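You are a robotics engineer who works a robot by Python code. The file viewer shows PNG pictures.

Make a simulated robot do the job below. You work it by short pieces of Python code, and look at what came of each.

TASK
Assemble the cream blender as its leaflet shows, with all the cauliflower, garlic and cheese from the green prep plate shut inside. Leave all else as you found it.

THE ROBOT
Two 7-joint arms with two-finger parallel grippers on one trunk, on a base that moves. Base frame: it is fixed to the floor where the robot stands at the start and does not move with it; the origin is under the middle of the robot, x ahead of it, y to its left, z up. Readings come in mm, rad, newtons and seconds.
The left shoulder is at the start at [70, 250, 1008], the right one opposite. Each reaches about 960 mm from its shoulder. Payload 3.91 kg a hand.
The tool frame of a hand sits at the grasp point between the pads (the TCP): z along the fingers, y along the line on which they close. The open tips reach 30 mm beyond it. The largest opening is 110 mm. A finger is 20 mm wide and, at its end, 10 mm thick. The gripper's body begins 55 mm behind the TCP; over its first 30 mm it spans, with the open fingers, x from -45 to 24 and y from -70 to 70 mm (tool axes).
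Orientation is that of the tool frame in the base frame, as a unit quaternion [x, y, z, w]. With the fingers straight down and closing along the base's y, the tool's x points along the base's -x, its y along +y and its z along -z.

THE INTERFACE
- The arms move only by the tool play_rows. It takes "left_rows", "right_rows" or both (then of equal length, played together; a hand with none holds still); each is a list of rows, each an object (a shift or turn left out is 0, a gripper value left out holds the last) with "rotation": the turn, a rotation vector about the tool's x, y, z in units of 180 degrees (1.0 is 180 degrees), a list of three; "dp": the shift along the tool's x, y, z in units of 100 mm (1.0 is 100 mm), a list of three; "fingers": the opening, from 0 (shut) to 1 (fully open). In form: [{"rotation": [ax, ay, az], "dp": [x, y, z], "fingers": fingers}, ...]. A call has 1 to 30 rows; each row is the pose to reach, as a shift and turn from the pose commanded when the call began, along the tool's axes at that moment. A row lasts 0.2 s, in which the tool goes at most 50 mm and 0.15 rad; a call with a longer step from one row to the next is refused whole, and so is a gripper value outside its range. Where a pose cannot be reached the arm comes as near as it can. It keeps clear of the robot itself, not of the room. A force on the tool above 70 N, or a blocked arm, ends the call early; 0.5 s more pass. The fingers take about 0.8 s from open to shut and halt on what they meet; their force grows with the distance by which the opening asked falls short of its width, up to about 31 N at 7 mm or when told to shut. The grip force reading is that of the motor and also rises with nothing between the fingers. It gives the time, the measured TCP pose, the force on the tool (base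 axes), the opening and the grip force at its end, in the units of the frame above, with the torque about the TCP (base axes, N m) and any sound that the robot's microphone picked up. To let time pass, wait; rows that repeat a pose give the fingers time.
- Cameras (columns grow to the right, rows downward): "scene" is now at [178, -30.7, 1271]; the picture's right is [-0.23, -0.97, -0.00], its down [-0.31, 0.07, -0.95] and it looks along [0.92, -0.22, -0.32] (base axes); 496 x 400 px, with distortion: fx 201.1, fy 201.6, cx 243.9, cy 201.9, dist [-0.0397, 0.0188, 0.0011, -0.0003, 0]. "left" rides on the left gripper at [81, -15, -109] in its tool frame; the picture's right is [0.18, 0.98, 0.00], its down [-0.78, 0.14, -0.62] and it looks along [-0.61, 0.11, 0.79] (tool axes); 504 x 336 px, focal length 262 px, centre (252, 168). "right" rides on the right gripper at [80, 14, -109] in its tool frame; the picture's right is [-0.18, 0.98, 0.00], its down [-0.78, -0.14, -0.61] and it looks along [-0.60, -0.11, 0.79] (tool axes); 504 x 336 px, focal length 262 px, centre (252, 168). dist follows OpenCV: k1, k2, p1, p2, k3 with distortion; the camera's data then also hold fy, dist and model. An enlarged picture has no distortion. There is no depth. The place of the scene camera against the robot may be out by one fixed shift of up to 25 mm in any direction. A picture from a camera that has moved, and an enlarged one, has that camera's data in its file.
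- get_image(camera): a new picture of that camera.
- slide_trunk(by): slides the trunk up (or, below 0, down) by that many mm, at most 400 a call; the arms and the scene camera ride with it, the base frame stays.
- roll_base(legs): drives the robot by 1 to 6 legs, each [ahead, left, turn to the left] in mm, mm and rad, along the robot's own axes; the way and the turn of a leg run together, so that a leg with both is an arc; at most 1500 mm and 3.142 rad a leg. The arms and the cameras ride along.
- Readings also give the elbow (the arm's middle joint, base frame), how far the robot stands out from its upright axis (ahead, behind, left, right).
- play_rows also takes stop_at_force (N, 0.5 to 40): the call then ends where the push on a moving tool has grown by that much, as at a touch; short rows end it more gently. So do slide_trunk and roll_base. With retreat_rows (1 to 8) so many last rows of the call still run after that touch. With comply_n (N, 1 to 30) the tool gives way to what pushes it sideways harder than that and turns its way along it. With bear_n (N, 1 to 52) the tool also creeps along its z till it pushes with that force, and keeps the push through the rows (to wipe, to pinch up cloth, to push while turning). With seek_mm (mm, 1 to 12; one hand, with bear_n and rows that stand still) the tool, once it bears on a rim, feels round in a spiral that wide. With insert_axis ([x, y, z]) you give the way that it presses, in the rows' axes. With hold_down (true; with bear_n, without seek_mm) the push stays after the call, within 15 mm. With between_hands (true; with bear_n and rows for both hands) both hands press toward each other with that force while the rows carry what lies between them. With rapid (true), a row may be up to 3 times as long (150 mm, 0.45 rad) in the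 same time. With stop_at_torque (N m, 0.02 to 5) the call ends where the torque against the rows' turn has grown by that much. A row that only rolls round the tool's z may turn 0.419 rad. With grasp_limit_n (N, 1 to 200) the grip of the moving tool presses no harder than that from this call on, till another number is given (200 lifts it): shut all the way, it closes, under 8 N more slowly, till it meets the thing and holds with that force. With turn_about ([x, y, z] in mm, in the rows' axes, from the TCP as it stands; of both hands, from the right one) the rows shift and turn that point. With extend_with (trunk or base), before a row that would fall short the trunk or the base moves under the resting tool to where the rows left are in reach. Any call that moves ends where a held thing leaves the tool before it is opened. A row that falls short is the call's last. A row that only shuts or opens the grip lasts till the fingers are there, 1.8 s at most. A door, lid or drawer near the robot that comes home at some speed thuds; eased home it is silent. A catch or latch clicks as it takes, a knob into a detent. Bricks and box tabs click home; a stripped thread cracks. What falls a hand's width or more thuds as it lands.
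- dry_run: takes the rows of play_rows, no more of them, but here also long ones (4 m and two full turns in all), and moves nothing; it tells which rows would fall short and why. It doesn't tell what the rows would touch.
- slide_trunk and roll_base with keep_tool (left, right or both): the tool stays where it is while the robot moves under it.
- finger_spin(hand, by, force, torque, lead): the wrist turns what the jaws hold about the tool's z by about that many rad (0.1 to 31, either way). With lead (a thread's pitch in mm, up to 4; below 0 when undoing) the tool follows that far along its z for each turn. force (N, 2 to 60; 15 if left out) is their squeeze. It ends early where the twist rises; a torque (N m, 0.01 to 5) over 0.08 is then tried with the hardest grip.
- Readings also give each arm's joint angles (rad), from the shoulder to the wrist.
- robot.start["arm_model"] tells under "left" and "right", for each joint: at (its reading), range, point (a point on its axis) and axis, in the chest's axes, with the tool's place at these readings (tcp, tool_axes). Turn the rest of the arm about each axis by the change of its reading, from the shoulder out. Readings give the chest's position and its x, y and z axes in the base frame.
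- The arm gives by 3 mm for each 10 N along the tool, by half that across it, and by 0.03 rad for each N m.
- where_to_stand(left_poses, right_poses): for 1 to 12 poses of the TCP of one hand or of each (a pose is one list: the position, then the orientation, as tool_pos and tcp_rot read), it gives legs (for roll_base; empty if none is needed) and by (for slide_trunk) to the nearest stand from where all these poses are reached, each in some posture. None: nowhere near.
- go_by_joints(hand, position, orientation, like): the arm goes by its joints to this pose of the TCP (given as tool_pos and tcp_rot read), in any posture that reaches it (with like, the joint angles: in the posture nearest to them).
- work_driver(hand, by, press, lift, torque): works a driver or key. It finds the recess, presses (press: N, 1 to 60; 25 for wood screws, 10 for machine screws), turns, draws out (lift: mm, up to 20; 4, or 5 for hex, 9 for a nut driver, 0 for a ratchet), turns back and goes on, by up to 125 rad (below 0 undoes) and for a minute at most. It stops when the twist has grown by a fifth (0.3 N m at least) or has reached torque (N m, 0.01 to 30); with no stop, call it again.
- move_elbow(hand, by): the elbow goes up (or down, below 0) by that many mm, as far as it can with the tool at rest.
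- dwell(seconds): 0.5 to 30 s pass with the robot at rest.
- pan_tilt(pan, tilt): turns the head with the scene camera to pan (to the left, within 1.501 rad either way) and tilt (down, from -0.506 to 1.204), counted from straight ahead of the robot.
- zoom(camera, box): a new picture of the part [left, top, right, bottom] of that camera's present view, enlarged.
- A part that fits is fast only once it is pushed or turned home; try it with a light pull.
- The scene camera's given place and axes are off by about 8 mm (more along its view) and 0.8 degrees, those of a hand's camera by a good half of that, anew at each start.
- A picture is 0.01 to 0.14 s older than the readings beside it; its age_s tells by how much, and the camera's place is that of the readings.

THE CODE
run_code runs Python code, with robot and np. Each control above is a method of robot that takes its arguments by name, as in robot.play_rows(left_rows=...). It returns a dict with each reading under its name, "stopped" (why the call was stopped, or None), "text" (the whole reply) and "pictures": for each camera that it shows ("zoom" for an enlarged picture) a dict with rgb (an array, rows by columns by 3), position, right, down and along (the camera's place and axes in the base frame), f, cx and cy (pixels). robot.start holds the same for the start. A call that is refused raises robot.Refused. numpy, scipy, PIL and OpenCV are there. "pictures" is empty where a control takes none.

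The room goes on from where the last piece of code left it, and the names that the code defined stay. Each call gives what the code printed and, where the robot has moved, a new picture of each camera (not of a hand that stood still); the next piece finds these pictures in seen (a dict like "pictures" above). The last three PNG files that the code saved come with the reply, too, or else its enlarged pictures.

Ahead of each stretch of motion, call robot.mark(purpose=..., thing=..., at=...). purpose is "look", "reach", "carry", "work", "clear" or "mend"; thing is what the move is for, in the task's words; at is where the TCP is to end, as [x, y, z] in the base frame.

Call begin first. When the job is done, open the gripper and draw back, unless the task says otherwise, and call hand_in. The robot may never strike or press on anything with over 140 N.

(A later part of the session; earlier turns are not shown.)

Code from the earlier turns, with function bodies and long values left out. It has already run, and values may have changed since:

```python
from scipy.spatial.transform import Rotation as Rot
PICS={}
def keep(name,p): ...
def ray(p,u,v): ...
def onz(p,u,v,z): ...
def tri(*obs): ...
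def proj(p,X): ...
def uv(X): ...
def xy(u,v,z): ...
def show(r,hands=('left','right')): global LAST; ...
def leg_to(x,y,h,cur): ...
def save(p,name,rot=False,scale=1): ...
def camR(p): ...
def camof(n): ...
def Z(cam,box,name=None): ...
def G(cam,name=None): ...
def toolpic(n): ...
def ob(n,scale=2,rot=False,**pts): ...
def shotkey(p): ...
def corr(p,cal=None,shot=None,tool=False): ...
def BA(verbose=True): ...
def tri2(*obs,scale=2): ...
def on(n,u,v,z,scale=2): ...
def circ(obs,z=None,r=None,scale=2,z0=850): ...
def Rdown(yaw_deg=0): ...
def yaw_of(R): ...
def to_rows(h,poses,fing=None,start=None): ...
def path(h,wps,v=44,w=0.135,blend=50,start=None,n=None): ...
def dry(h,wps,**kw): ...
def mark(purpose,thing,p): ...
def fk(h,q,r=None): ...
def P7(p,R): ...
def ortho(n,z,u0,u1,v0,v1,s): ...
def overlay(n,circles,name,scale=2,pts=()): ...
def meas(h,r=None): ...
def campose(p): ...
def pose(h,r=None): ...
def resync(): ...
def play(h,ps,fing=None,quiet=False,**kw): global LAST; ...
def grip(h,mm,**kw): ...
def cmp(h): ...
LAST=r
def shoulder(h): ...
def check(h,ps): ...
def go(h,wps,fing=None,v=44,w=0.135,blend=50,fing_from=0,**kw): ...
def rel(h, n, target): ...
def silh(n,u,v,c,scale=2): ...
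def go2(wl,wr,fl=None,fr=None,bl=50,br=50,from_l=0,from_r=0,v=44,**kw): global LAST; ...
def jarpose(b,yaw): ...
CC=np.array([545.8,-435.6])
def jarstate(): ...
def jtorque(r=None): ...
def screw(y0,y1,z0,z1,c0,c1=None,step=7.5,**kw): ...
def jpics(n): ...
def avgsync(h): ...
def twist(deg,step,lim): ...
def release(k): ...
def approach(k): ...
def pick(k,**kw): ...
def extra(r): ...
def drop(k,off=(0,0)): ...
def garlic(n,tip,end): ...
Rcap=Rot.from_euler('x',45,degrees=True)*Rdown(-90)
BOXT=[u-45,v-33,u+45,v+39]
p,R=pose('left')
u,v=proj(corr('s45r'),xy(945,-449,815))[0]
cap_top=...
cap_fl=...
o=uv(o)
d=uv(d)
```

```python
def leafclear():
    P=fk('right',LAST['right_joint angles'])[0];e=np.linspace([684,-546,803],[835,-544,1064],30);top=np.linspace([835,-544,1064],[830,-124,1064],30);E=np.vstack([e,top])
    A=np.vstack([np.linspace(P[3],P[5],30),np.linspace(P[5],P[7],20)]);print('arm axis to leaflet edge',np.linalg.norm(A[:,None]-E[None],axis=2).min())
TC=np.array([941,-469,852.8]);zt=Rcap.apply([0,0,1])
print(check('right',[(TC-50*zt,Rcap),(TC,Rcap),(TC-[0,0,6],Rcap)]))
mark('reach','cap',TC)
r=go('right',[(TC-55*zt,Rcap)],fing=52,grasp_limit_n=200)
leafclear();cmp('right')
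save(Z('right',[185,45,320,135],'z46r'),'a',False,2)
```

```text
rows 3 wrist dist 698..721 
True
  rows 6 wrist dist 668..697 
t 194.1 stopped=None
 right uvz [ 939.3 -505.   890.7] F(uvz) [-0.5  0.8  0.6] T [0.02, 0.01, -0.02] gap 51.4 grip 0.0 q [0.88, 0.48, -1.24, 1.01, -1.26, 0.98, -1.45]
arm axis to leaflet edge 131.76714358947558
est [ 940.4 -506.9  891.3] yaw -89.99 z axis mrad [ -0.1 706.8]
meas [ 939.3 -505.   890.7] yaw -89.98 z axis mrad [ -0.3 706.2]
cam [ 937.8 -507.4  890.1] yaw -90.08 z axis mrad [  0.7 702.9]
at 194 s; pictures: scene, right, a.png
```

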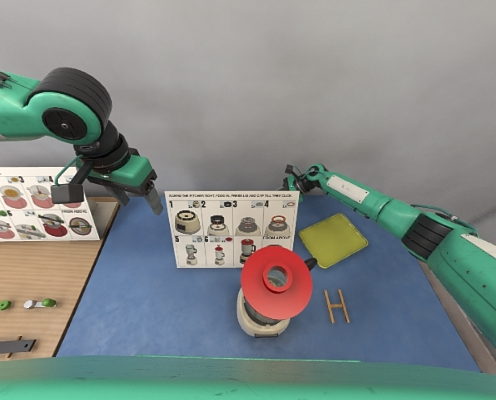

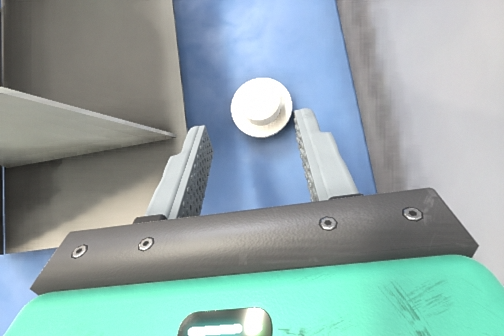

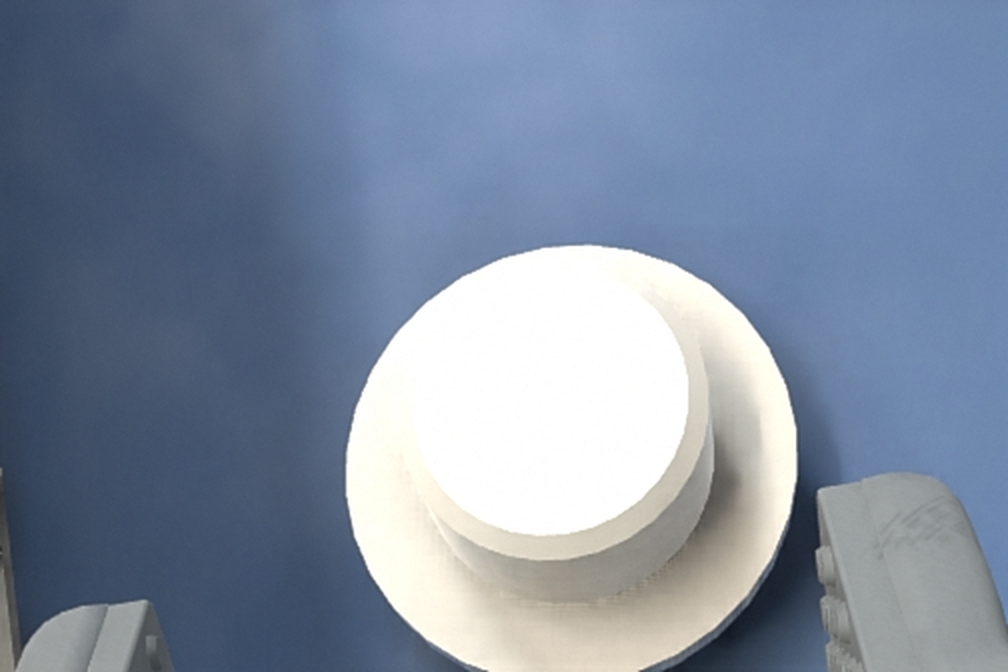

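```python
cap_fl['z46r']=[(345,480),(380,362),(480,268),(585,244),(700,280),(770,355),(799,450),(770,560),(700,638),(420,635),(365,562)]
cap_top['z46r']=[(415,410),(450,495),(540,535),(640,493),(689,390),(655,305)]
print(circ(cap_top,z0=830),circ(cap_fl,z0=815))
S=('z45r_cap','z40r_cap','z46r')
print(circ({k:cap_top[k] for k in S},z0=830),circ({k:cap_fl[k] for k in S},z0=815))
for rr in (24,25,26):
    print(rr,[circ({k:cap_fl[k]},r=rr,z0=818)[0][:3] for k in cap_fl])
G('right','s46r');G('right')
print('prop tip',tri2(('s45r',198,53),('s46r',175,137),scale=1))
print(circ({'z40r_cap':[(300,400),(360,433),(440,445),(500,436)]},z=799,r=19))
```

```text
(array([ 941.9, -453.4,  838.9,   14. ]), 1.13) (array([ 941.9, -454.3,  821.7,   24.3]), 1.17)
(array([ 941.5, -451.3,  835.7,   14.2]), 0.84) (array([ 941.6, -452.3,  818.2,   24.5]), 0.94)
24 [array([ 941.3, -456.7,  826.5]), array([ 937.4, -460.4,  830.2]), array([ 938.8, -461.3,  835.2]), array([ 938.2, -457.8,  825.4]), array([ 942.8, -454.5,  821.7])]
25 [array([ 940.8, -447.7,  813.8]), array([ 945. , -449.8,  815. ]), array([ 946.4, -450.8,  816.1]), array([ 942.9, -449. ,  812.7]), array([ 942.4, -451.4,  813.4])]
26 [array([ 940.3, -438.8,  801.2]), array([ 952.6, -439.2,  799.7]), array([ 954. , -440.3,  796.9]), array([ 947.5, -440.2,  800. ]), array([ 942. , -448.4,  805.1])]
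prop tip (array([ 862.7, -462.9,  809.2]), [1.8, 1.8])
(array([ 942.2, -449.9,  799. ,   19. ]), 0.04)
at 194 s; pictures: none, as the robot has not moved
```

```python
TC=rel('right','z46r',np.array([942.4,-451.6,815.5])+[0,-14.1,28.3]);TC[0]-=1.0;TC[2]-=0.5;print(TC)
mark('reach','cap',TC)
r=go('right',[(TC+[0,0,12],Rcap),(TC,Rcap)],v=10,blend=6,fing=43,stop_at_force=3)
r=grip('right',0)
leafclear();cmp('right')
save(Z('right',[175,75,340,185],'z47r'),'a',False,2)
```

```text
[ 944.  -465.2  844.5]
  rows 8 wrist dist 697..724 
t 197.1 stopped=None
 right uvz [ 944.7 -465.8  844.1] F(uvz) [-0.3  0.2  0.6] T [0.03, -0.01, 0.02] gap 42.8 grip 0.2 q [0.85, 0.33, -1.23, 0.82, -1.25, 0.96, -1.54]
t 198.1 stopped=None
 right uvz [ 944.6 -466.2  844.1] F(uvz) [0.9 0.6 2.1] T [0.02, -0.04, -0.04] gap 30.0 grip 31.1 q [0.85, 0.33, -1.23, 0.82, -1.25, 0.96, -1.55]
arm axis to leaflet edge 102.31230860569703
est [ 944.3 -465.7  844.3] yaw -90.02 z axis mrad [ -0.3 707.2]
meas [ 944.6 -466.2  844.1] yaw -90.02 z axis mrad [ -0.9 707.7]
cam [ 942.7 -465.1  843.2] yaw -89.92 z axis mrad [ -1.  706.1]
at 198 s; pictures: scene, right, a.png
```

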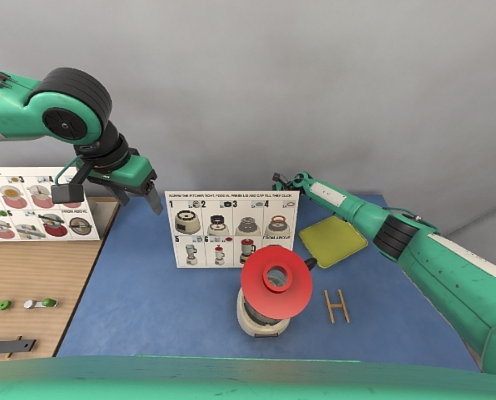

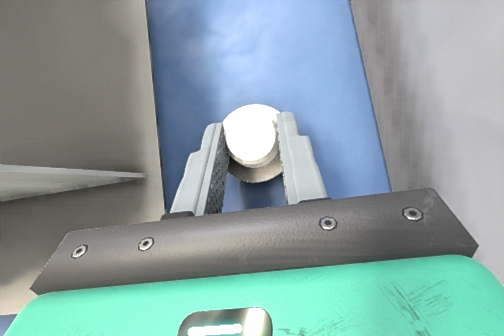

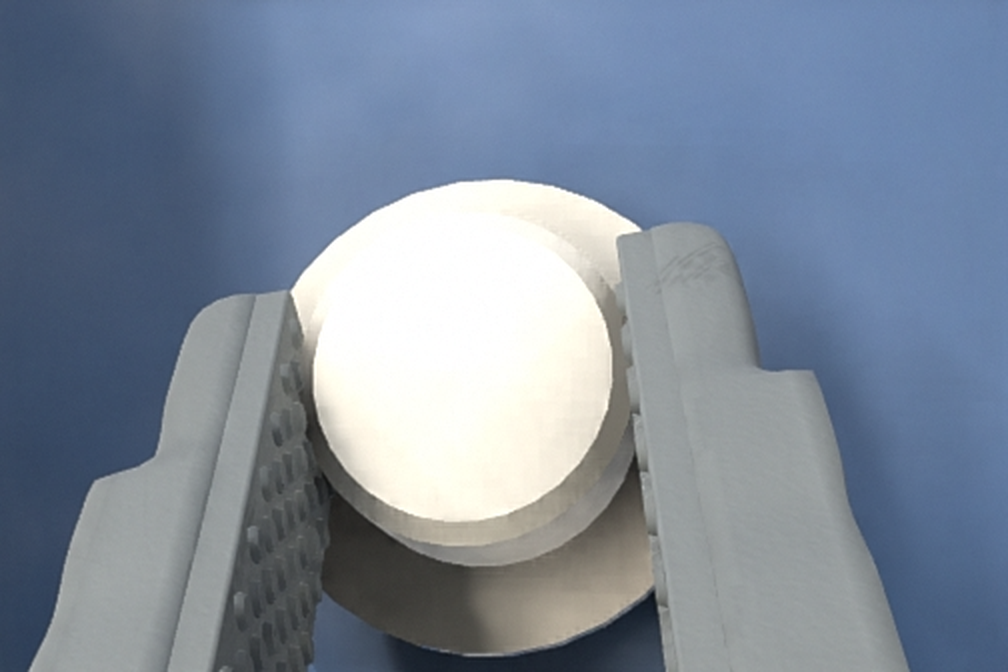

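```python
FL=[(292,288),(380,208),(500,179),(640,228),(325,585),(400,638),(490,654),(580,637),(652,590)]
fl=circ({'z47r':FL},r=24.9,z0=814);print(fl,circ({'z47r':FL},z=814))
pg,Rg=campose(PICS['z47r']);CB_t=Rg.inv().apply(np.array([fl[0][0],fl[0][1],799])-pg);CAX=Rg.inv().apply([0,0,1.]);print(CB_t)
def cappose(b,dy=0):
    R=Rot.from_euler('z',dy,degrees=True)*Rg;return np.array(b,float)-R.apply(CB_t),R
p,R=pose('right')
HL=np.array([546.6,-437.0])
mark('carry','cap',cappose((*HL,1146))[0])
r=go('right',[(p+[0,-5,35],R),((940,-640,960),R),((920,-660,1120),R)],blend=[17,60])
leafclear()
if not r['stopped']:
    show(robot.roll_base(legs=[[-130,0,0]]));resync()
    u,v=proj(corr(G('scene','s48')),xy(*CC,1150))[0];BOXC=[u-35,v-28,u+35,v+28]
    save(Z('scene',BOXC,'z48s'),'a',False,2)
```

```text
(array([ 942.8, -448.5,  813.7,   24.9]), 0.2) (array([ 942.9, -448.6,  814. ,   24.9]), 0.2)
[-19.5   0.2  43. ]
  rows 10 wrist dist 615..713 
t 200.6 stopped=None
 right uvz [ 919.5 -661.6 1119.6] F(uvz) [ 0.4 -1.2 -0.9] T [0.02, 0.0, 0.03] gap 30.0 grip 30.4 q [1.08, 0.91, -1.13, 1.41, -1.13, 1.27, -1.27]
arm axis to leaflet edge 154.3633626558532
t 202.4 stopped=None
 left uvz [ 545.  -152.8 1223.5] F(uvz) [ 0.   0.5 -0.4] T [0.03, -0.02, 0.01] gap 72.0 grip 0.0 q [1.86, 1.01, -1.79, 2.37, 1.7, -1.49, 1.08]
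 right uvz [ 787.2 -662.5 1119.2] F(uvz) [-0.2 -0.   0.2] T [0.01, 0.01, 0.02] gap 30.0 grip 30.7 q [1.08, 0.9, -1.13, 1.41, -1.13, 1.27, -1.27]
at 202 s; pictures: scene, right, left, a.png
```

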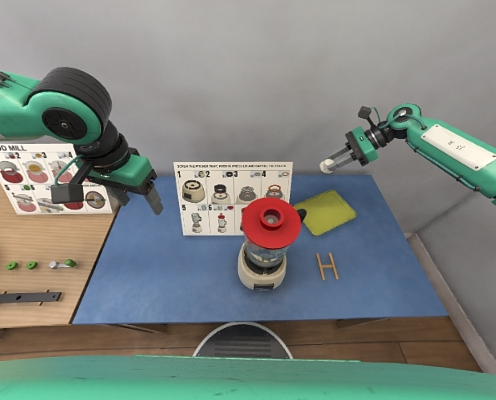

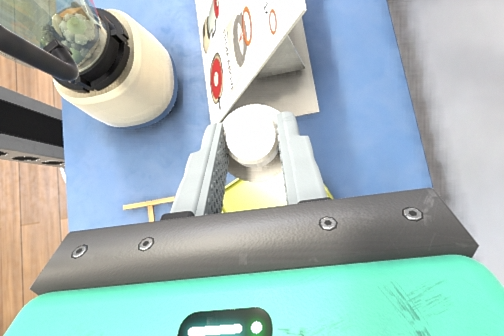

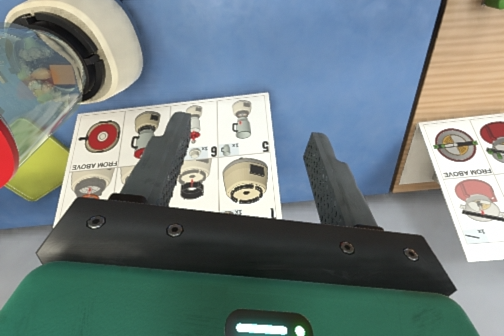

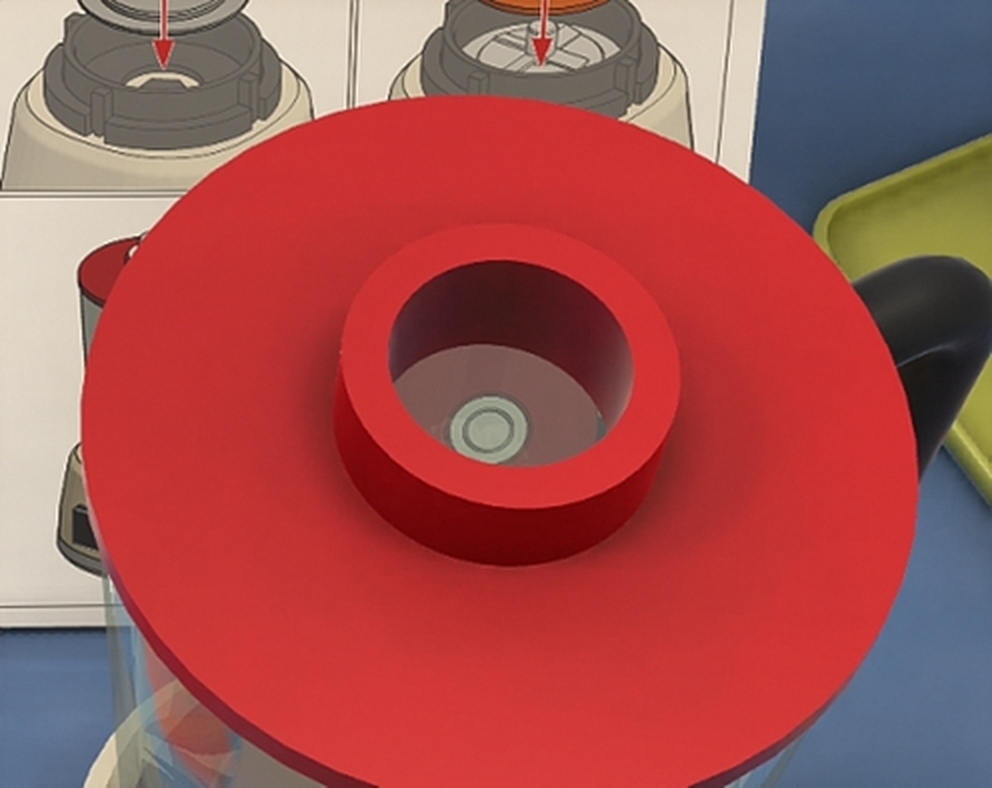

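```python
HUB=[(340,360),(380,268),(490,222),(600,250),(681,380),(640,470),(525,508),(400,465)]
print(circ({'z48s':HUB},z=1157),circ({'z48s':HUB},r=27.6,z0=1157))
wps=[cappose((680,-590,1195),4),cappose((*HL,1200),8),cappose((*HL,1165),8)]
print(check('right',path('right',wps)+[cappose((*HL,1135),8)]))
r=go('right',wps,blend=[60,25])
cmp('right')
save(Z('right',[115,45,385,225],'z49r'),'a',False,2)
save(Z('scene',BOXC,'z49s'),'b',False,2)
save(Z('left',[0,100,135,190],'z49l'),'c',False,2)
```

```text
(array([ 547.6, -437.7, 1157. ,   27.5]), 0.18) (array([ 548.2, -437.9, 1156.2,   27.6]), 0.18)
  rows 12 wrist dist 361..602 
True
  rows 11 wrist dist 361..602 
t 205.0 stopped=None
 right uvz [ 547.4 -449.9 1206.9] F(uvz) [ 0.   0.3 -0.1] T [-0.01, 0.01, 0.0] gap 30.0 grip 31.1 q [1.15, 0.9, -1.22, 2.28, -1.43, 1.03, -0.48]
est [ 548.3 -452.2 1208.4] yaw -81.96 z axis mrad [-98.6 699.5]
meas [ 547.4 -449.9 1206.9] yaw -82.05 z axis mrad [-97.4 700.3]
cam [ 545.4 -451.  1206. ] yaw -82.17 z axis mrad [-94.9 699.9]
at 205 s; pictures: scene, right, a.png, b.png, c.png
```

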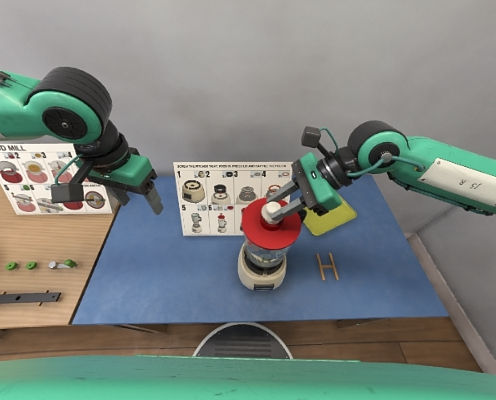

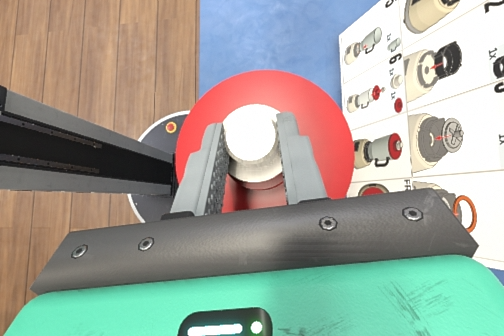

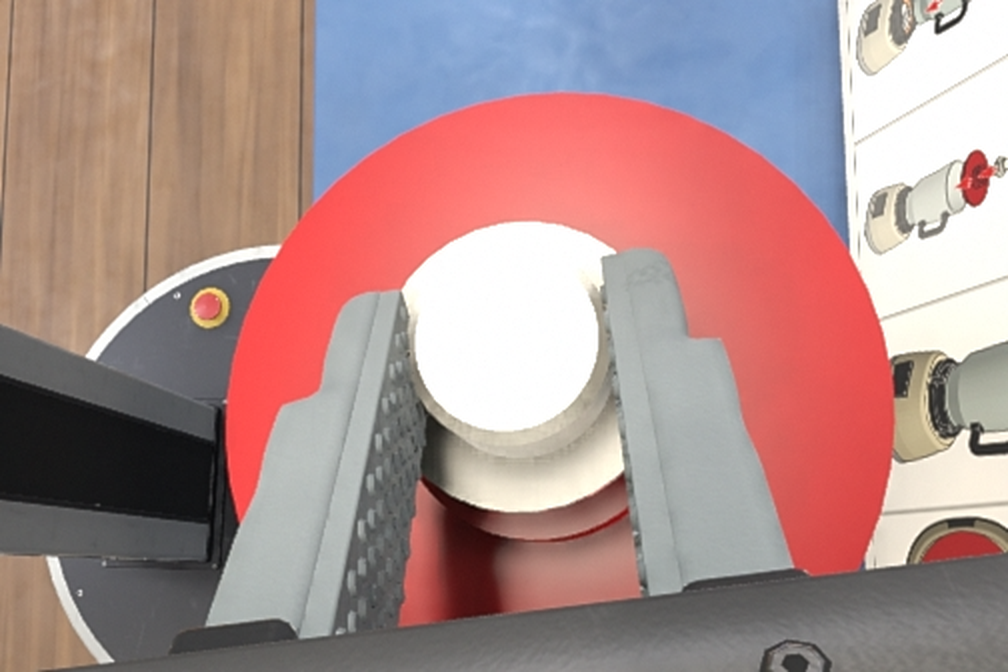

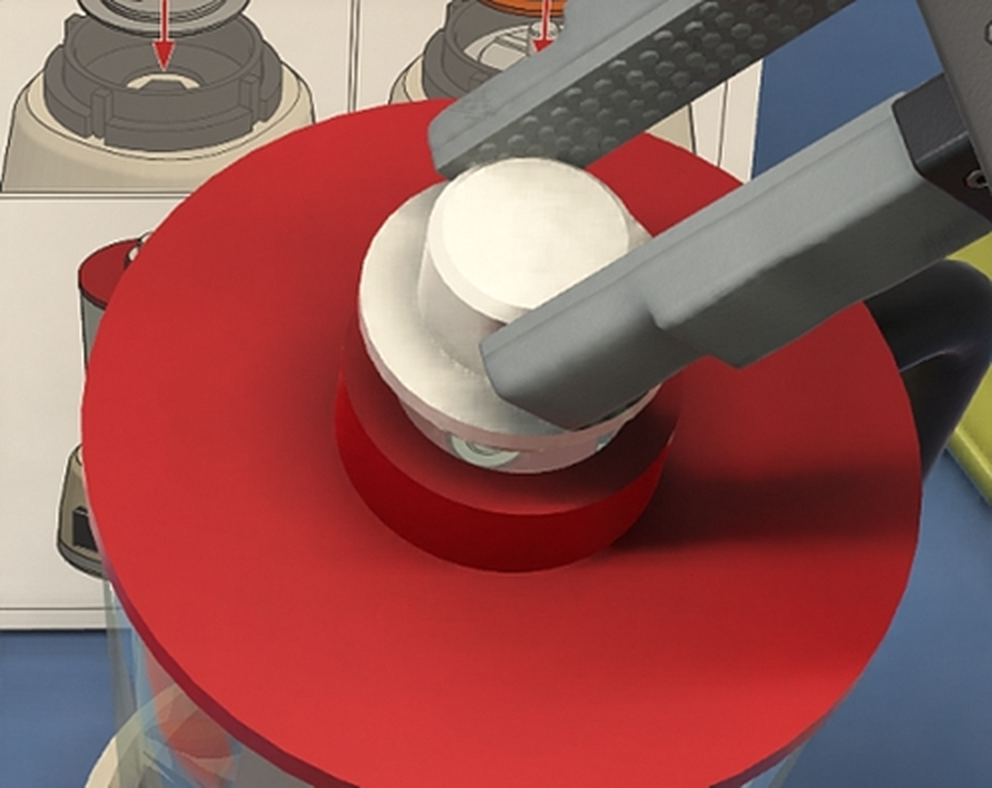

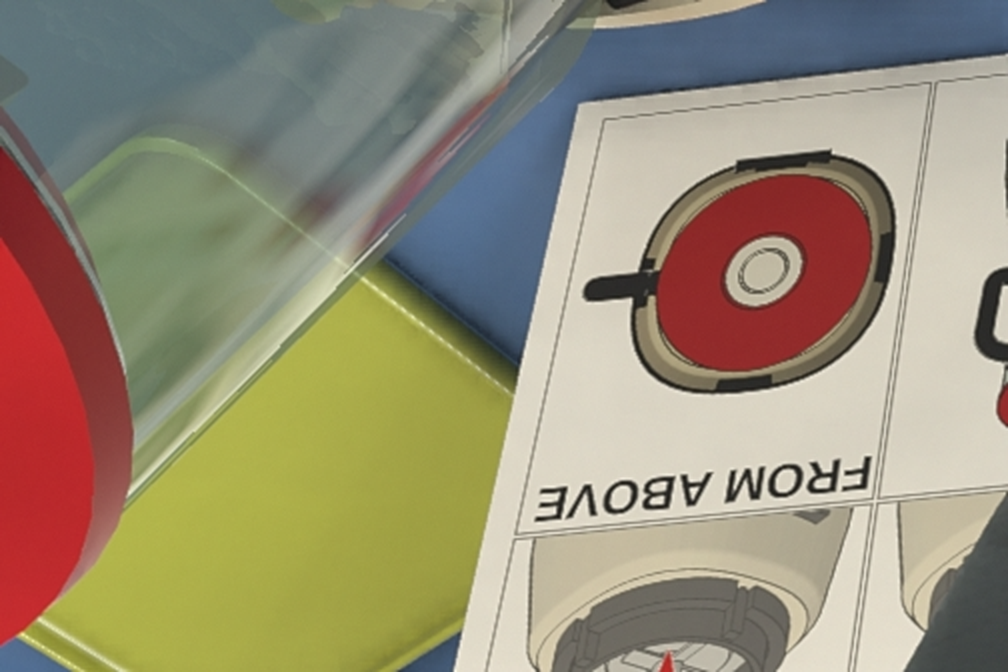

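```python
LR2=[(226,420),(245,310),(313,205),(420,124),(565,92),(700,118),(800,185),(870,290),(895,410),(880,520)]
print('lid',circ({'z49r':LR2},z=1139.3),circ({'z49r':LR2},r=69.7,z0=1139))
pc,Rc=campose(PICS['z49r']);cb=pc+Rc.apply(CB_t);print('cap bottom',cb,Rc.apply(CAX))
print('flange',circ({'z49r':[(402,287),(455,238),(530,220),(615,250),(423,470),(470,502),(525,512),(580,501),(623,472)]},z=cb[2]+15))
print('scene hub',circ({'z49s':[(341,365),(401,470),(526,514),(641,476),(682,400),(360,305)]},z=1157),circ({'z49s':[(82,410),(140,250),(300,128),(440,99),(922,480),(860,670)]},z=1139.3))
F2=[(359,295),(385,220),(440,182),(385,362),(450,410),(540,435),(580,431)]
print('scene flange',circ({'z49s':F2},z=cb[2]+15),circ({'z49s':F2},z=cb[2]+15,r=24.9))
print('knob',tri2(('z49s',534,233),('z49r',507,336)))
```

```text
lid (array([ 543.7, -436.3, 1139.3,   69.1]), 0.23) (array([ 543.6, -436. , 1137.7,   69.7]), 0.23)
cap bottom [ 543.4 -434.5 1161.8] [-0. -0.  1.]
flange (array([ 543.5, -434.4, 1176.8,   25. ]), 0.22)
scene hub (array([ 546.2, -437.9, 1157. ,   27.3]), 0.27) (array([ 545.9, -437.7, 1139.3,   69.6]), 0.11)
scene flange (array([ 546.6, -436.9, 1176.8,   25.1]), 0.33) (array([ 546.5, -436.6, 1176.8,   24.9]), 0.35)
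knob (array([ 543.7, -435.4, 1198.4]), [0.4, 0.4])
at 205 s; pictures: none, as the robot has not moved
```

```python
p,R=pose('right');t=p+[-0.1,-1.4,0]
r=go('right',[(t-[0,0,2],R),(t-[0,0,22],R)],v=3,blend=1,stop_at_force=6)
pc,Rc=campose(G('right'));print('cap bottom',pc+Rc.apply(CB_t))
save(Z('right',[115,45,385,225],'z50r'),'a',False,2)
save(Z('scene',BOXC,'z50s'),'b',False,2)
```

```text
rows 9 wrist dist 362..365 
t 206.7 stopped=stopped in row 6 (right hand): the force on the tool changed by as much as was asked; the commanded pose now lies on the row's line, as far along as the tool got
 right uvz [ 547.8 -453.7 1201.6] F(uvz) [ 0.   1.1 -0.5] T [0.04, 0.04, -0.02] gap 30.0 grip 30.5 q [1.13, 0.91, -1.22, 2.28, -1.44, 1.03, -0.49]
cap bottom [ 545.4 -437.  1157.1]
at 207 s; pictures: scene, right, a.png, b.png
```

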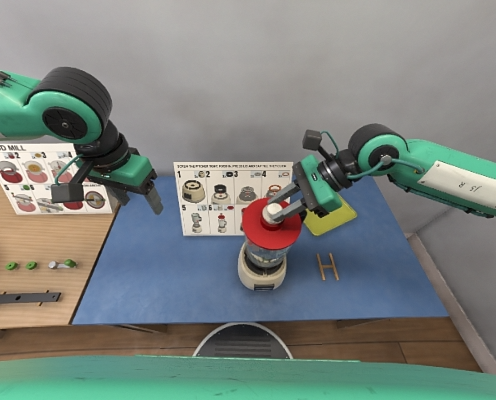

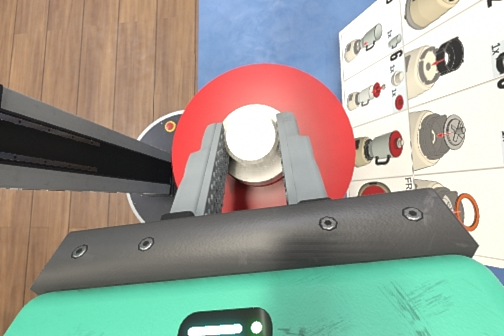

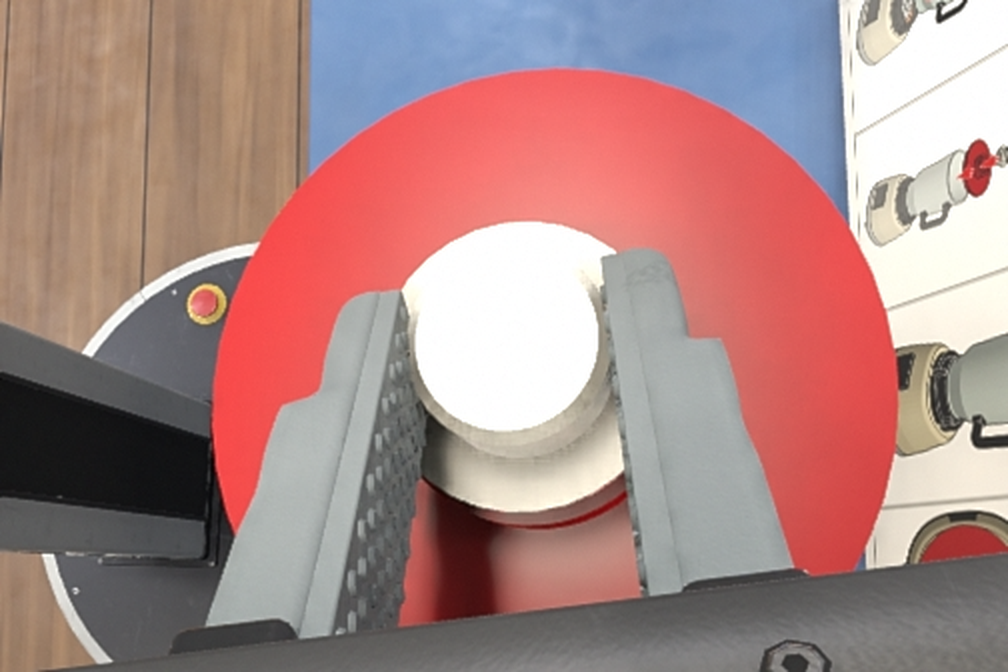

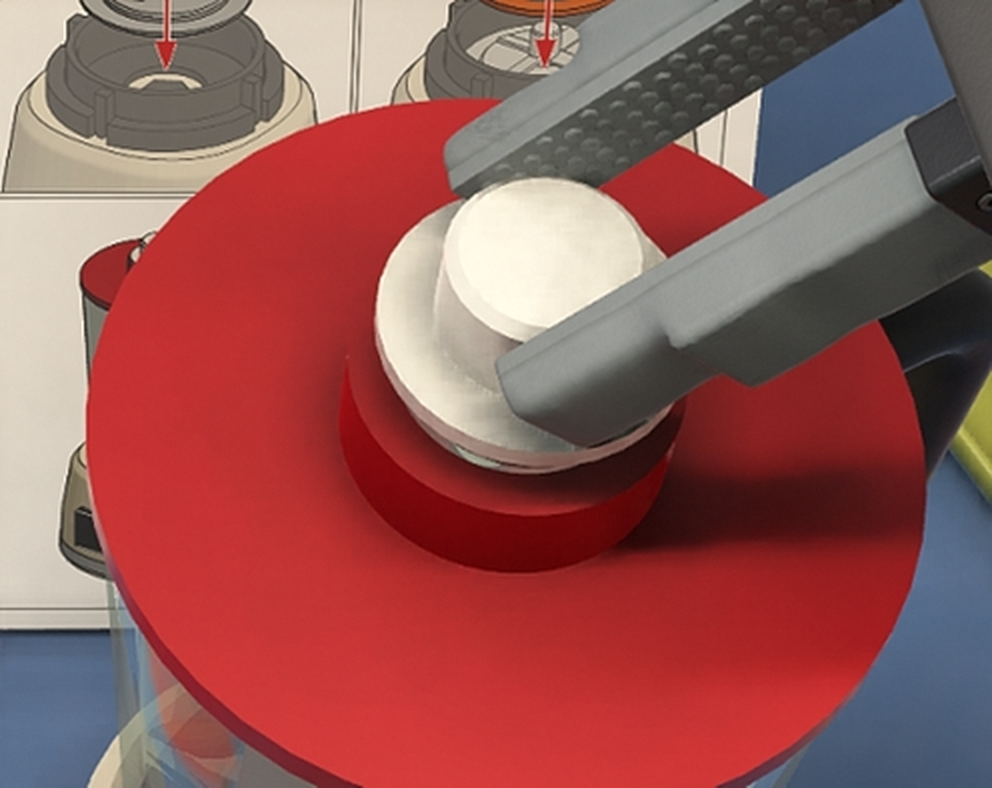

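```python
LR3=[(212,400),(232,290),(300,183),(410,101),(560,68),(700,96),(800,162),(870,265),(898,395),(880,510)]
print('lid',circ({'z50r':LR3},z=1138.5),circ({'z50r':LR3},r=69.7,z0=1139))
pc,Rc=campose(PICS['z50r']);cb=pc+Rc.apply(CB_t);print('cap bottom',cb,Rc.apply(CAX)*1000)
print('scene lid',circ({'z50s':[(86,410),(143,250),(303,128),(460,97),(927,480),(864,670)]},z=1139.3))
F2=[(375,312),(400,240),(455,202),(400,378),(465,427),(545,452),(590,447)]
print('scene flange',circ({'z50s':F2},z=cb[2]+15,r=24.9))
print('knob',tri2(('z50s',548,252),('z50r',507,336)))
```

```text
lid (array([ 544.9, -436. , 1138.5,   69.7]), 0.21) (array([ 544.9, -436. , 1138.5,   69.7]), 0.21)
cap bottom [ 545.4 -437.  1157.1] [  -6.3    0.2 1000. ]
scene lid (array([ 546.1, -437.7, 1139.3,   69.7]), 0.12)
scene flange (array([ 546.4, -438.8, 1172.1,   24.9]), 0.33)
knob (array([ 545.2, -437.6, 1191.5]), [0.6, 0.6])
at 207 s; pictures: none, as the robot has not moved
```

```python
p,R=pose('right');t=p+[-0.5,1.15,0]
mark('carry','cap',t-[0,0,12])
ps=[(t+[0,0,0.8],R)]+[(t-[0,0,d],R) for d in (0.5,2,4,7,10,13,16)]
r=play('right',ps,stop_at_force=7)
pc,Rc=campose(G('right'));print('cap bottom',pc+Rc.apply(CB_t))
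save(Z('right',[115,45,385,225],'z51r'),'a',False,2)
save(Z('scene',BOXC,'z51s'),'b',False,2)
```

```text
t 208.2 stopped=stopped in row 5 (right hand): the force on the tool changed by as much as was asked; the commanded pose now lies on the row's line, as far along as the tool got
 right uvz [ 547.6 -452.7 1200.6] F(uvz) [2.4 1.9 0.6] T [0.09, -0.03, -0.02] gap 30.0 grip 30.5 q [1.13, 0.91, -1.22, 2.29, -1.44, 1.02, -0.48]
cap bottom [ 544.  -435.2 1157.3]
at 208 s; pictures: scene, a.png, b.png
```

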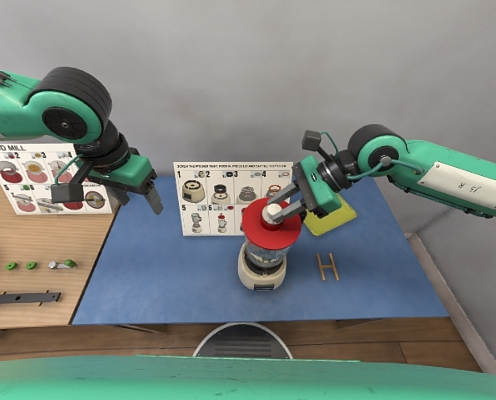

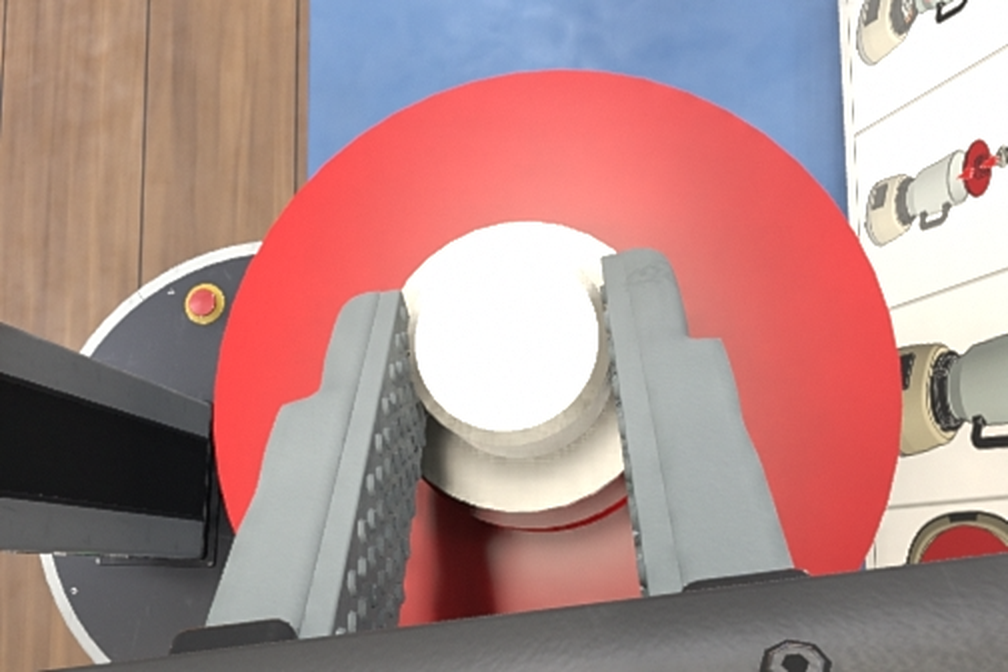

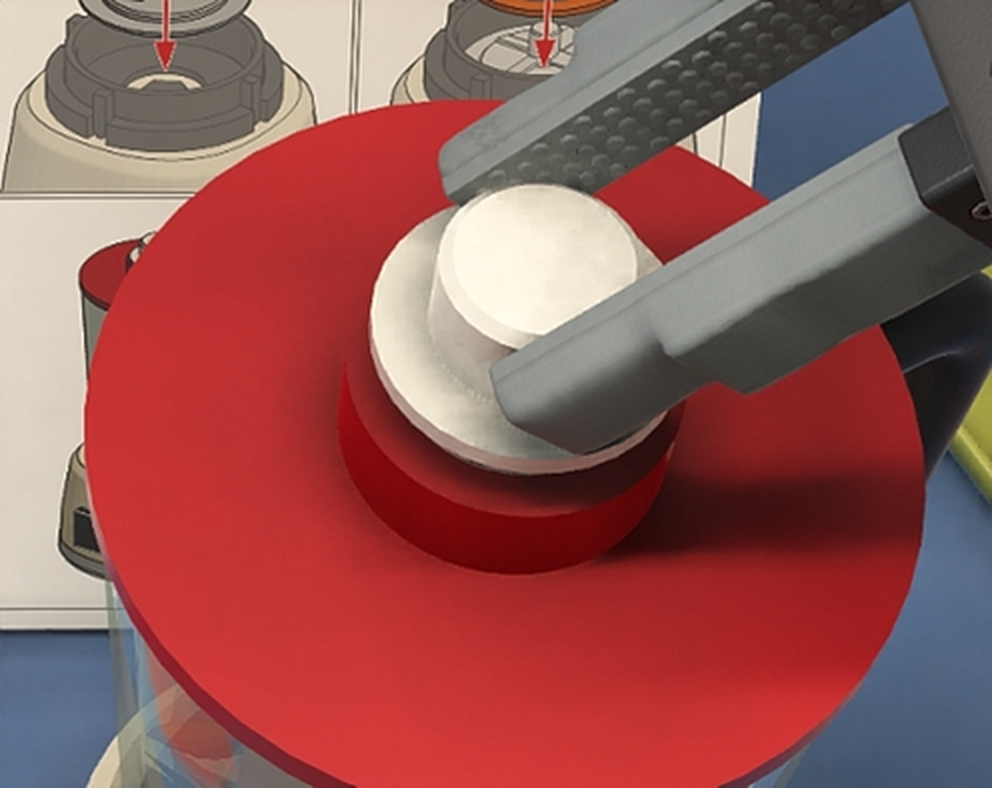

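```python
from scipy.ndimage import map_coordinates, gaussian_filter
def edgepts(n,c,angs,srch=5):
    q=corr(n);im=gaussian_filter(q['rgb'].astype(float),(0.7,0.7,0));out=[]
    for a in np.radians(angs):
        e=np.array([np.cos(a),np.sin(a),0]);P=proj(q,[xy(*(np.array(c[:3])+c[3]*e)),xy(*(np.array(c[:3])+(c[3]+1)*e))]);d=P[1]-P[0];d/=np.linalg.norm(d)
        s=np.arange(-srch,srch+.01,.25);X=P[0]+s[:,None]*d-0.5
        if X.min()<1 or X[:,0].max()>im.shape[1]-2 or X[:,1].max()>im.shape[0]-2: continue
        I=np.stack([map_coordinates(im[...,k],[X[:,1],X[:,0]],order=3,prefilter=False) for k in range(3)],1);g=np.linalg.norm(np.gradient(I,axis=0),axis=1);i=g.argmax()
        if 0<i<len(s)-1: out.append(tuple((P[0]+s[i]*d)*2))
    return out
pc,Rc=campose(PICS['z51r']);cb=pc+Rc.apply(CB_t);print(cb)
e=edgepts('z51r',(544.3,-435.6,1138.5,69.7),np.arange(-20,195,5));lid=circ({'z51r':e},r=69.7,z0=1138);print('lid',lid,len(e))
e=edgepts('z51r',(cb[0],cb[1],cb[2]+15,24.9),list(range(55,140,5))+list(range(-125,-55,5)),3);print('flange',circ({'z51r':e},r=24.9,z0=1172),len(e))
print('knob',on('z51r',507,336,cb[2]+33.5),circ({'z51r':[(416,345),(450,415),(500,432),(570,402),(599,335),(580,277)]},z=cb[2]+33.5))
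u,v=proj(corr('s48'),xy(*CC,1166))[0];BOXD=[u-19,v-15,u+19,v+15]
save(Z('scene',BOXD,'z51s2'),'b',False,2)
e=edgepts('z51s',(546,-437.7,1139.3,69.7),list(range(0,90,5))+list(range(-130,-95,5)));print('scene lid',circ({'z51s':e},z=1139.3))
e=edgepts('z51s',(545.6,-438,cb[2]+15,24.9),list(range(30,100,5)));print('scene flange',circ({'z51s':e},z=cb[2]+15,r=24.9))
im=PICS['z51s2']['rgb'].astype(float)/255;save((im**0.55*255).astype(np.uint8),'b',False,2)
```

```text
[ 544.  -435.2 1157.3]
lid (array([ 544.2, -434.8, 1138.6,   69.7]), 0.11) 43
flange (array([ 543.6, -435.4, 1172.3,   24.9]), 0.05) 31
knob [ 543.8 -435.1 1190.8] (array([ 543.6, -435.4, 1190.8,   14. ]), 0.24)
scene lid (array([ 545.4, -437.4, 1139.3,   69.8]), 0.33)
scene flange (array([ 544.9, -437.9, 1172.3,   24.9]), 0.05)
at 208 s; pictures: b.png
```

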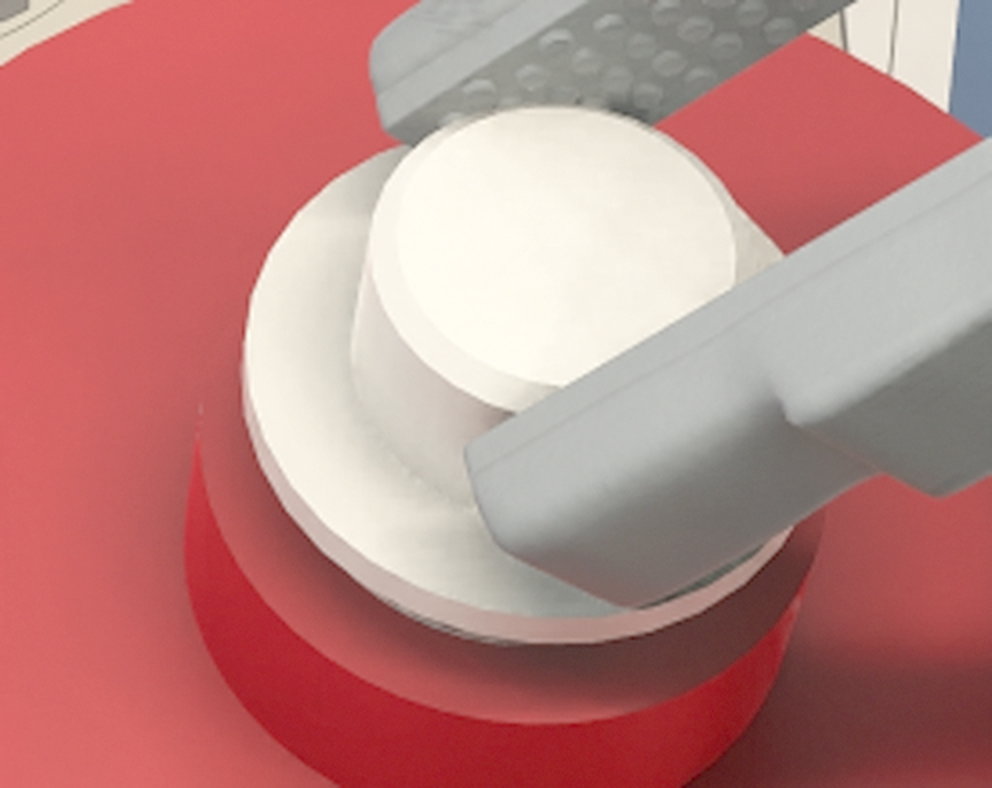

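```python
def capoff():
    Z('right',[115,45,385,225],'tmp');pc,Rc=campose(PICS['tmp']);cb=pc+Rc.apply(CB_t)
    e=edgepts('tmp',(cb[0],cb[1],1138.5,69.7),np.arange(-20,195,5),8);lid=circ({'tmp':e},r=69.7,z0=1138)
    e=edgepts('tmp',(cb[0],cb[1],cb[2]+15,24.9),list(range(55,140,5))+list(range(-125,-55,5)),3);f=circ({'tmp':e},r=24.9,z0=cb[2]+15)
    d=f[0][:3]-lid[0][:3];print('cap-lid',np.round(d,2).tolist(),lid[1],f[1]);return d
p,R=pose('right');t=p+[0.9,0.9,0.5]
r=play('right',[(t,R)])
d=capoff()
if np.hypot(d[0],d[1])<0.4:
    p,R=pose('right')
    r=play('right',[(p-[0,0,z],R) for z in (1,2,4,7,10,13,16)],stop_at_force=7);capoff()
```

```text
t 208.6 stopped=None
 right uvz [ 547.6 -452.7 1200.8] F(uvz) [0.2 0.5 0.3] T [0.0, 0.01, -0.01] gap 30.0 grip 31.0 q [1.13, 0.91, -1.22, 2.28, -1.44, 1.03, -0.48]
cap-lid [-0.66, -0.73, 34.06] 0.11 0.06
at 209 s; pictures: scene, 392_zoom.png
```

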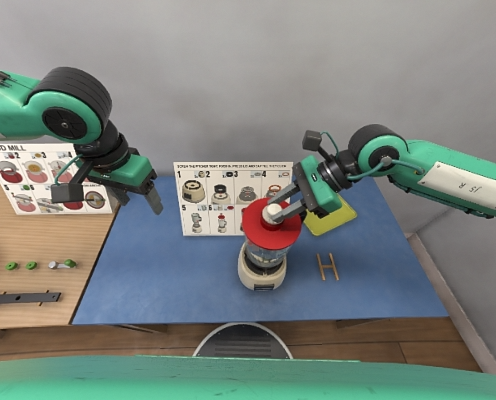

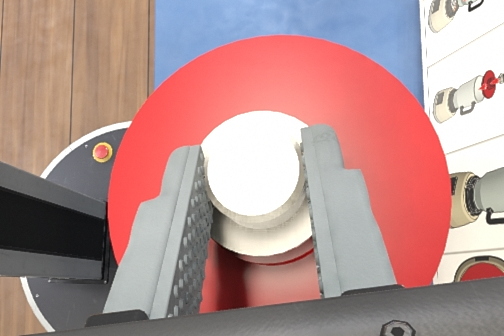

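```python
p,R=pose('right');t=p+[0.75,0.8,0]
r=play('right',[(t,R)])
d=capoff()
if np.hypot(d[0],d[1])<0.45:
    p,R=pose('right')
    r=play('right',[(p-[0,0,z],R) for z in (1,2,4,7,10,13,16)],stop_at_force=7);capoff()
```

```text
t 209.0 stopped=None
 right uvz [ 547.4 -451.8 1201.9] F(uvz) [-0.8 -0.2 -0.1] T [-0.01, 0.01, -0.01] gap 30.0 grip 31.1 q [1.13, 0.91, -1.22, 2.28, -1.44, 1.03, -0.48]
cap-lid [-0.18, -0.69, 34.27] 0.16 0.05
at 209 s; pictures: scene, 395_zoom.png
```

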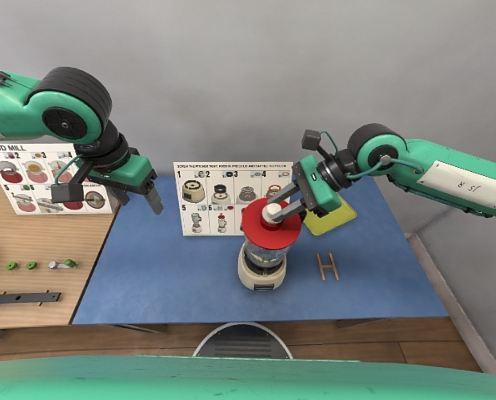

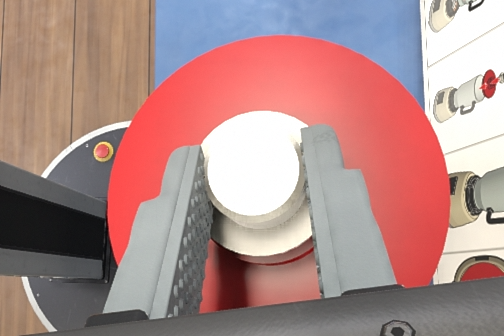

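```python
p,R=pose('right');t=p+[0.15,0.75,0]
r=play('right',[(t-[0,0,z],R) for z in (0,0.5,1.5,3,6,10,13,16)],stop_at_force=8);d=capoff()
save(Z('scene',BOXD,'z52s2'),'b',False,2)
```

```text
t 210.7 stopped=stopped in row 6 (right hand): the force on the tool changed by as much as was asked; the commanded pose now lies on the row's line, as far along as the tool got
 right uvz [ 547.7 -451.1 1200.2] F(uvz) [-0.3 -2.1 -0.9] T [-0.13, 0.02, 0.0] gap 30.0 grip 30.8 q [1.13, 0.9, -1.22, 2.28, -1.44, 1.03, -0.48]
cap-lid [0.59, 0.75, 32.81] 0.43 0.06
at 211 s; pictures: scene, b.png
```

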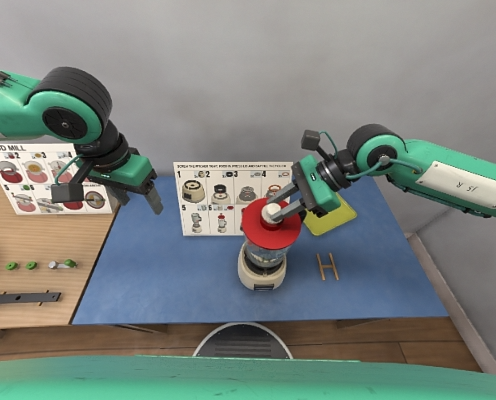

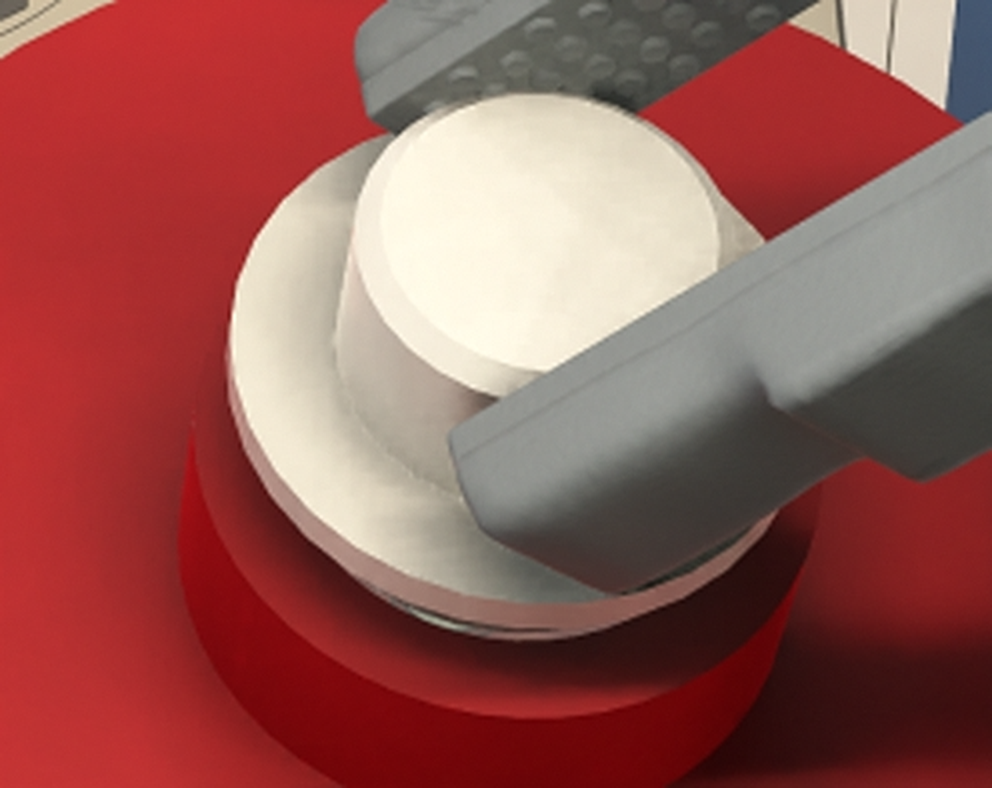

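```python
p,R=pose('right');ax=R.inv().apply([0,0,-1.]);print(ax)
mark('work','press the cap till it clicks',p-[0,0,12])
r=play('right',[(p,R)]*3,bear_n=20,seek_mm=2.5,insert_axis=ax.tolist())
print(r['text'].split('head pan')[1]);d=capoff()
save(Z('scene',BOXD,'z53s2'),'b',False,2)
```

```text
[-0.7  0.   0.7]
t 228.4 stopped=None
 right uvz [ 549.1 -453.  1192.1] F(uvz) [-0.7  2.9  7.4] T [0.2, 0.15, -0.03] gap 30.0 grip 31.4 q [1.09, 0.91, -1.19, 2.26, -1.43, 1.04, -0.54]
    the right tool went since the first touch : [0.7, -1.4, 0.1]
, tilt: [-0.002, 0.922]
cap-lid [0.13, -0.7, 24.7] 0.19 0.05
at 228 s; pictures: scene, right, b.png
```

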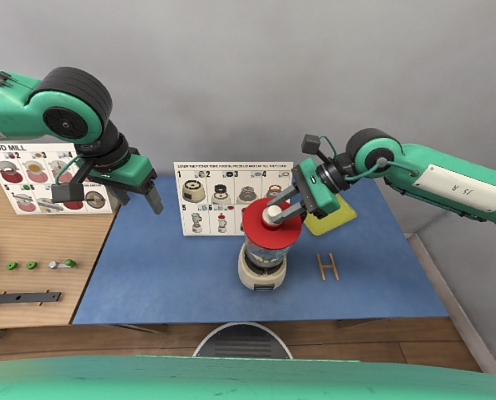

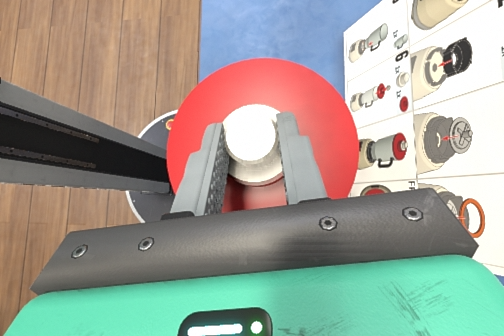

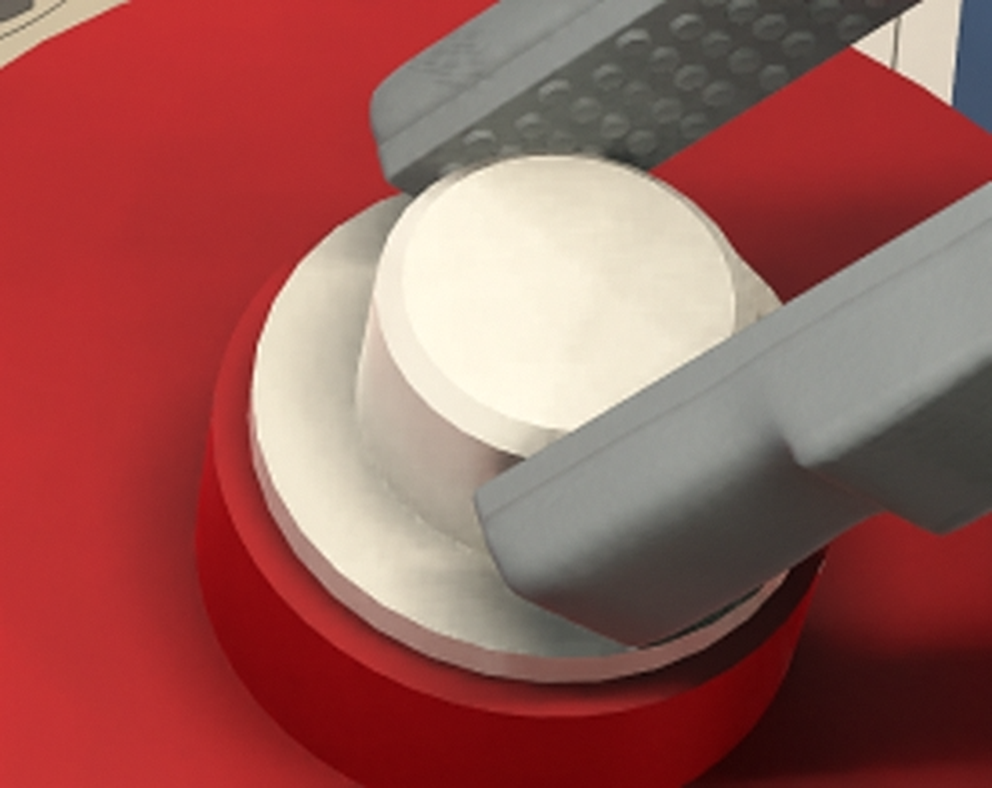

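```python
p,R=pose('right');t=p+[-0.3,0.7,0]
r=play('right',[(t-[0,0,z],R) for z in (1.5,4,6.5,9,11.5,14)],stop_at_force=24);d=capoff()
save(Z('scene',BOXD,'z54s2'),'b',False,2)
```

```text
t 230.1 stopped=stopped in row 6 (right hand): the force on the tool changed by as much as was asked; the commanded pose now lies on the row's line, as far along as the tool got
 right uvz [ 547.9 -452.1 1191.9] F(uvz) [-0.   3.3  0.3] T [0.21, 0.22, 0.02] gap 30.0 grip 31.2 q [1.08, 0.91, -1.19, 2.27, -1.45, 1.02, -0.52]
    heard : snap
cap-lid [0.16, 0.47, 22.89] 0.54 0.04
at 230 s; pictures: scene, b.png
```

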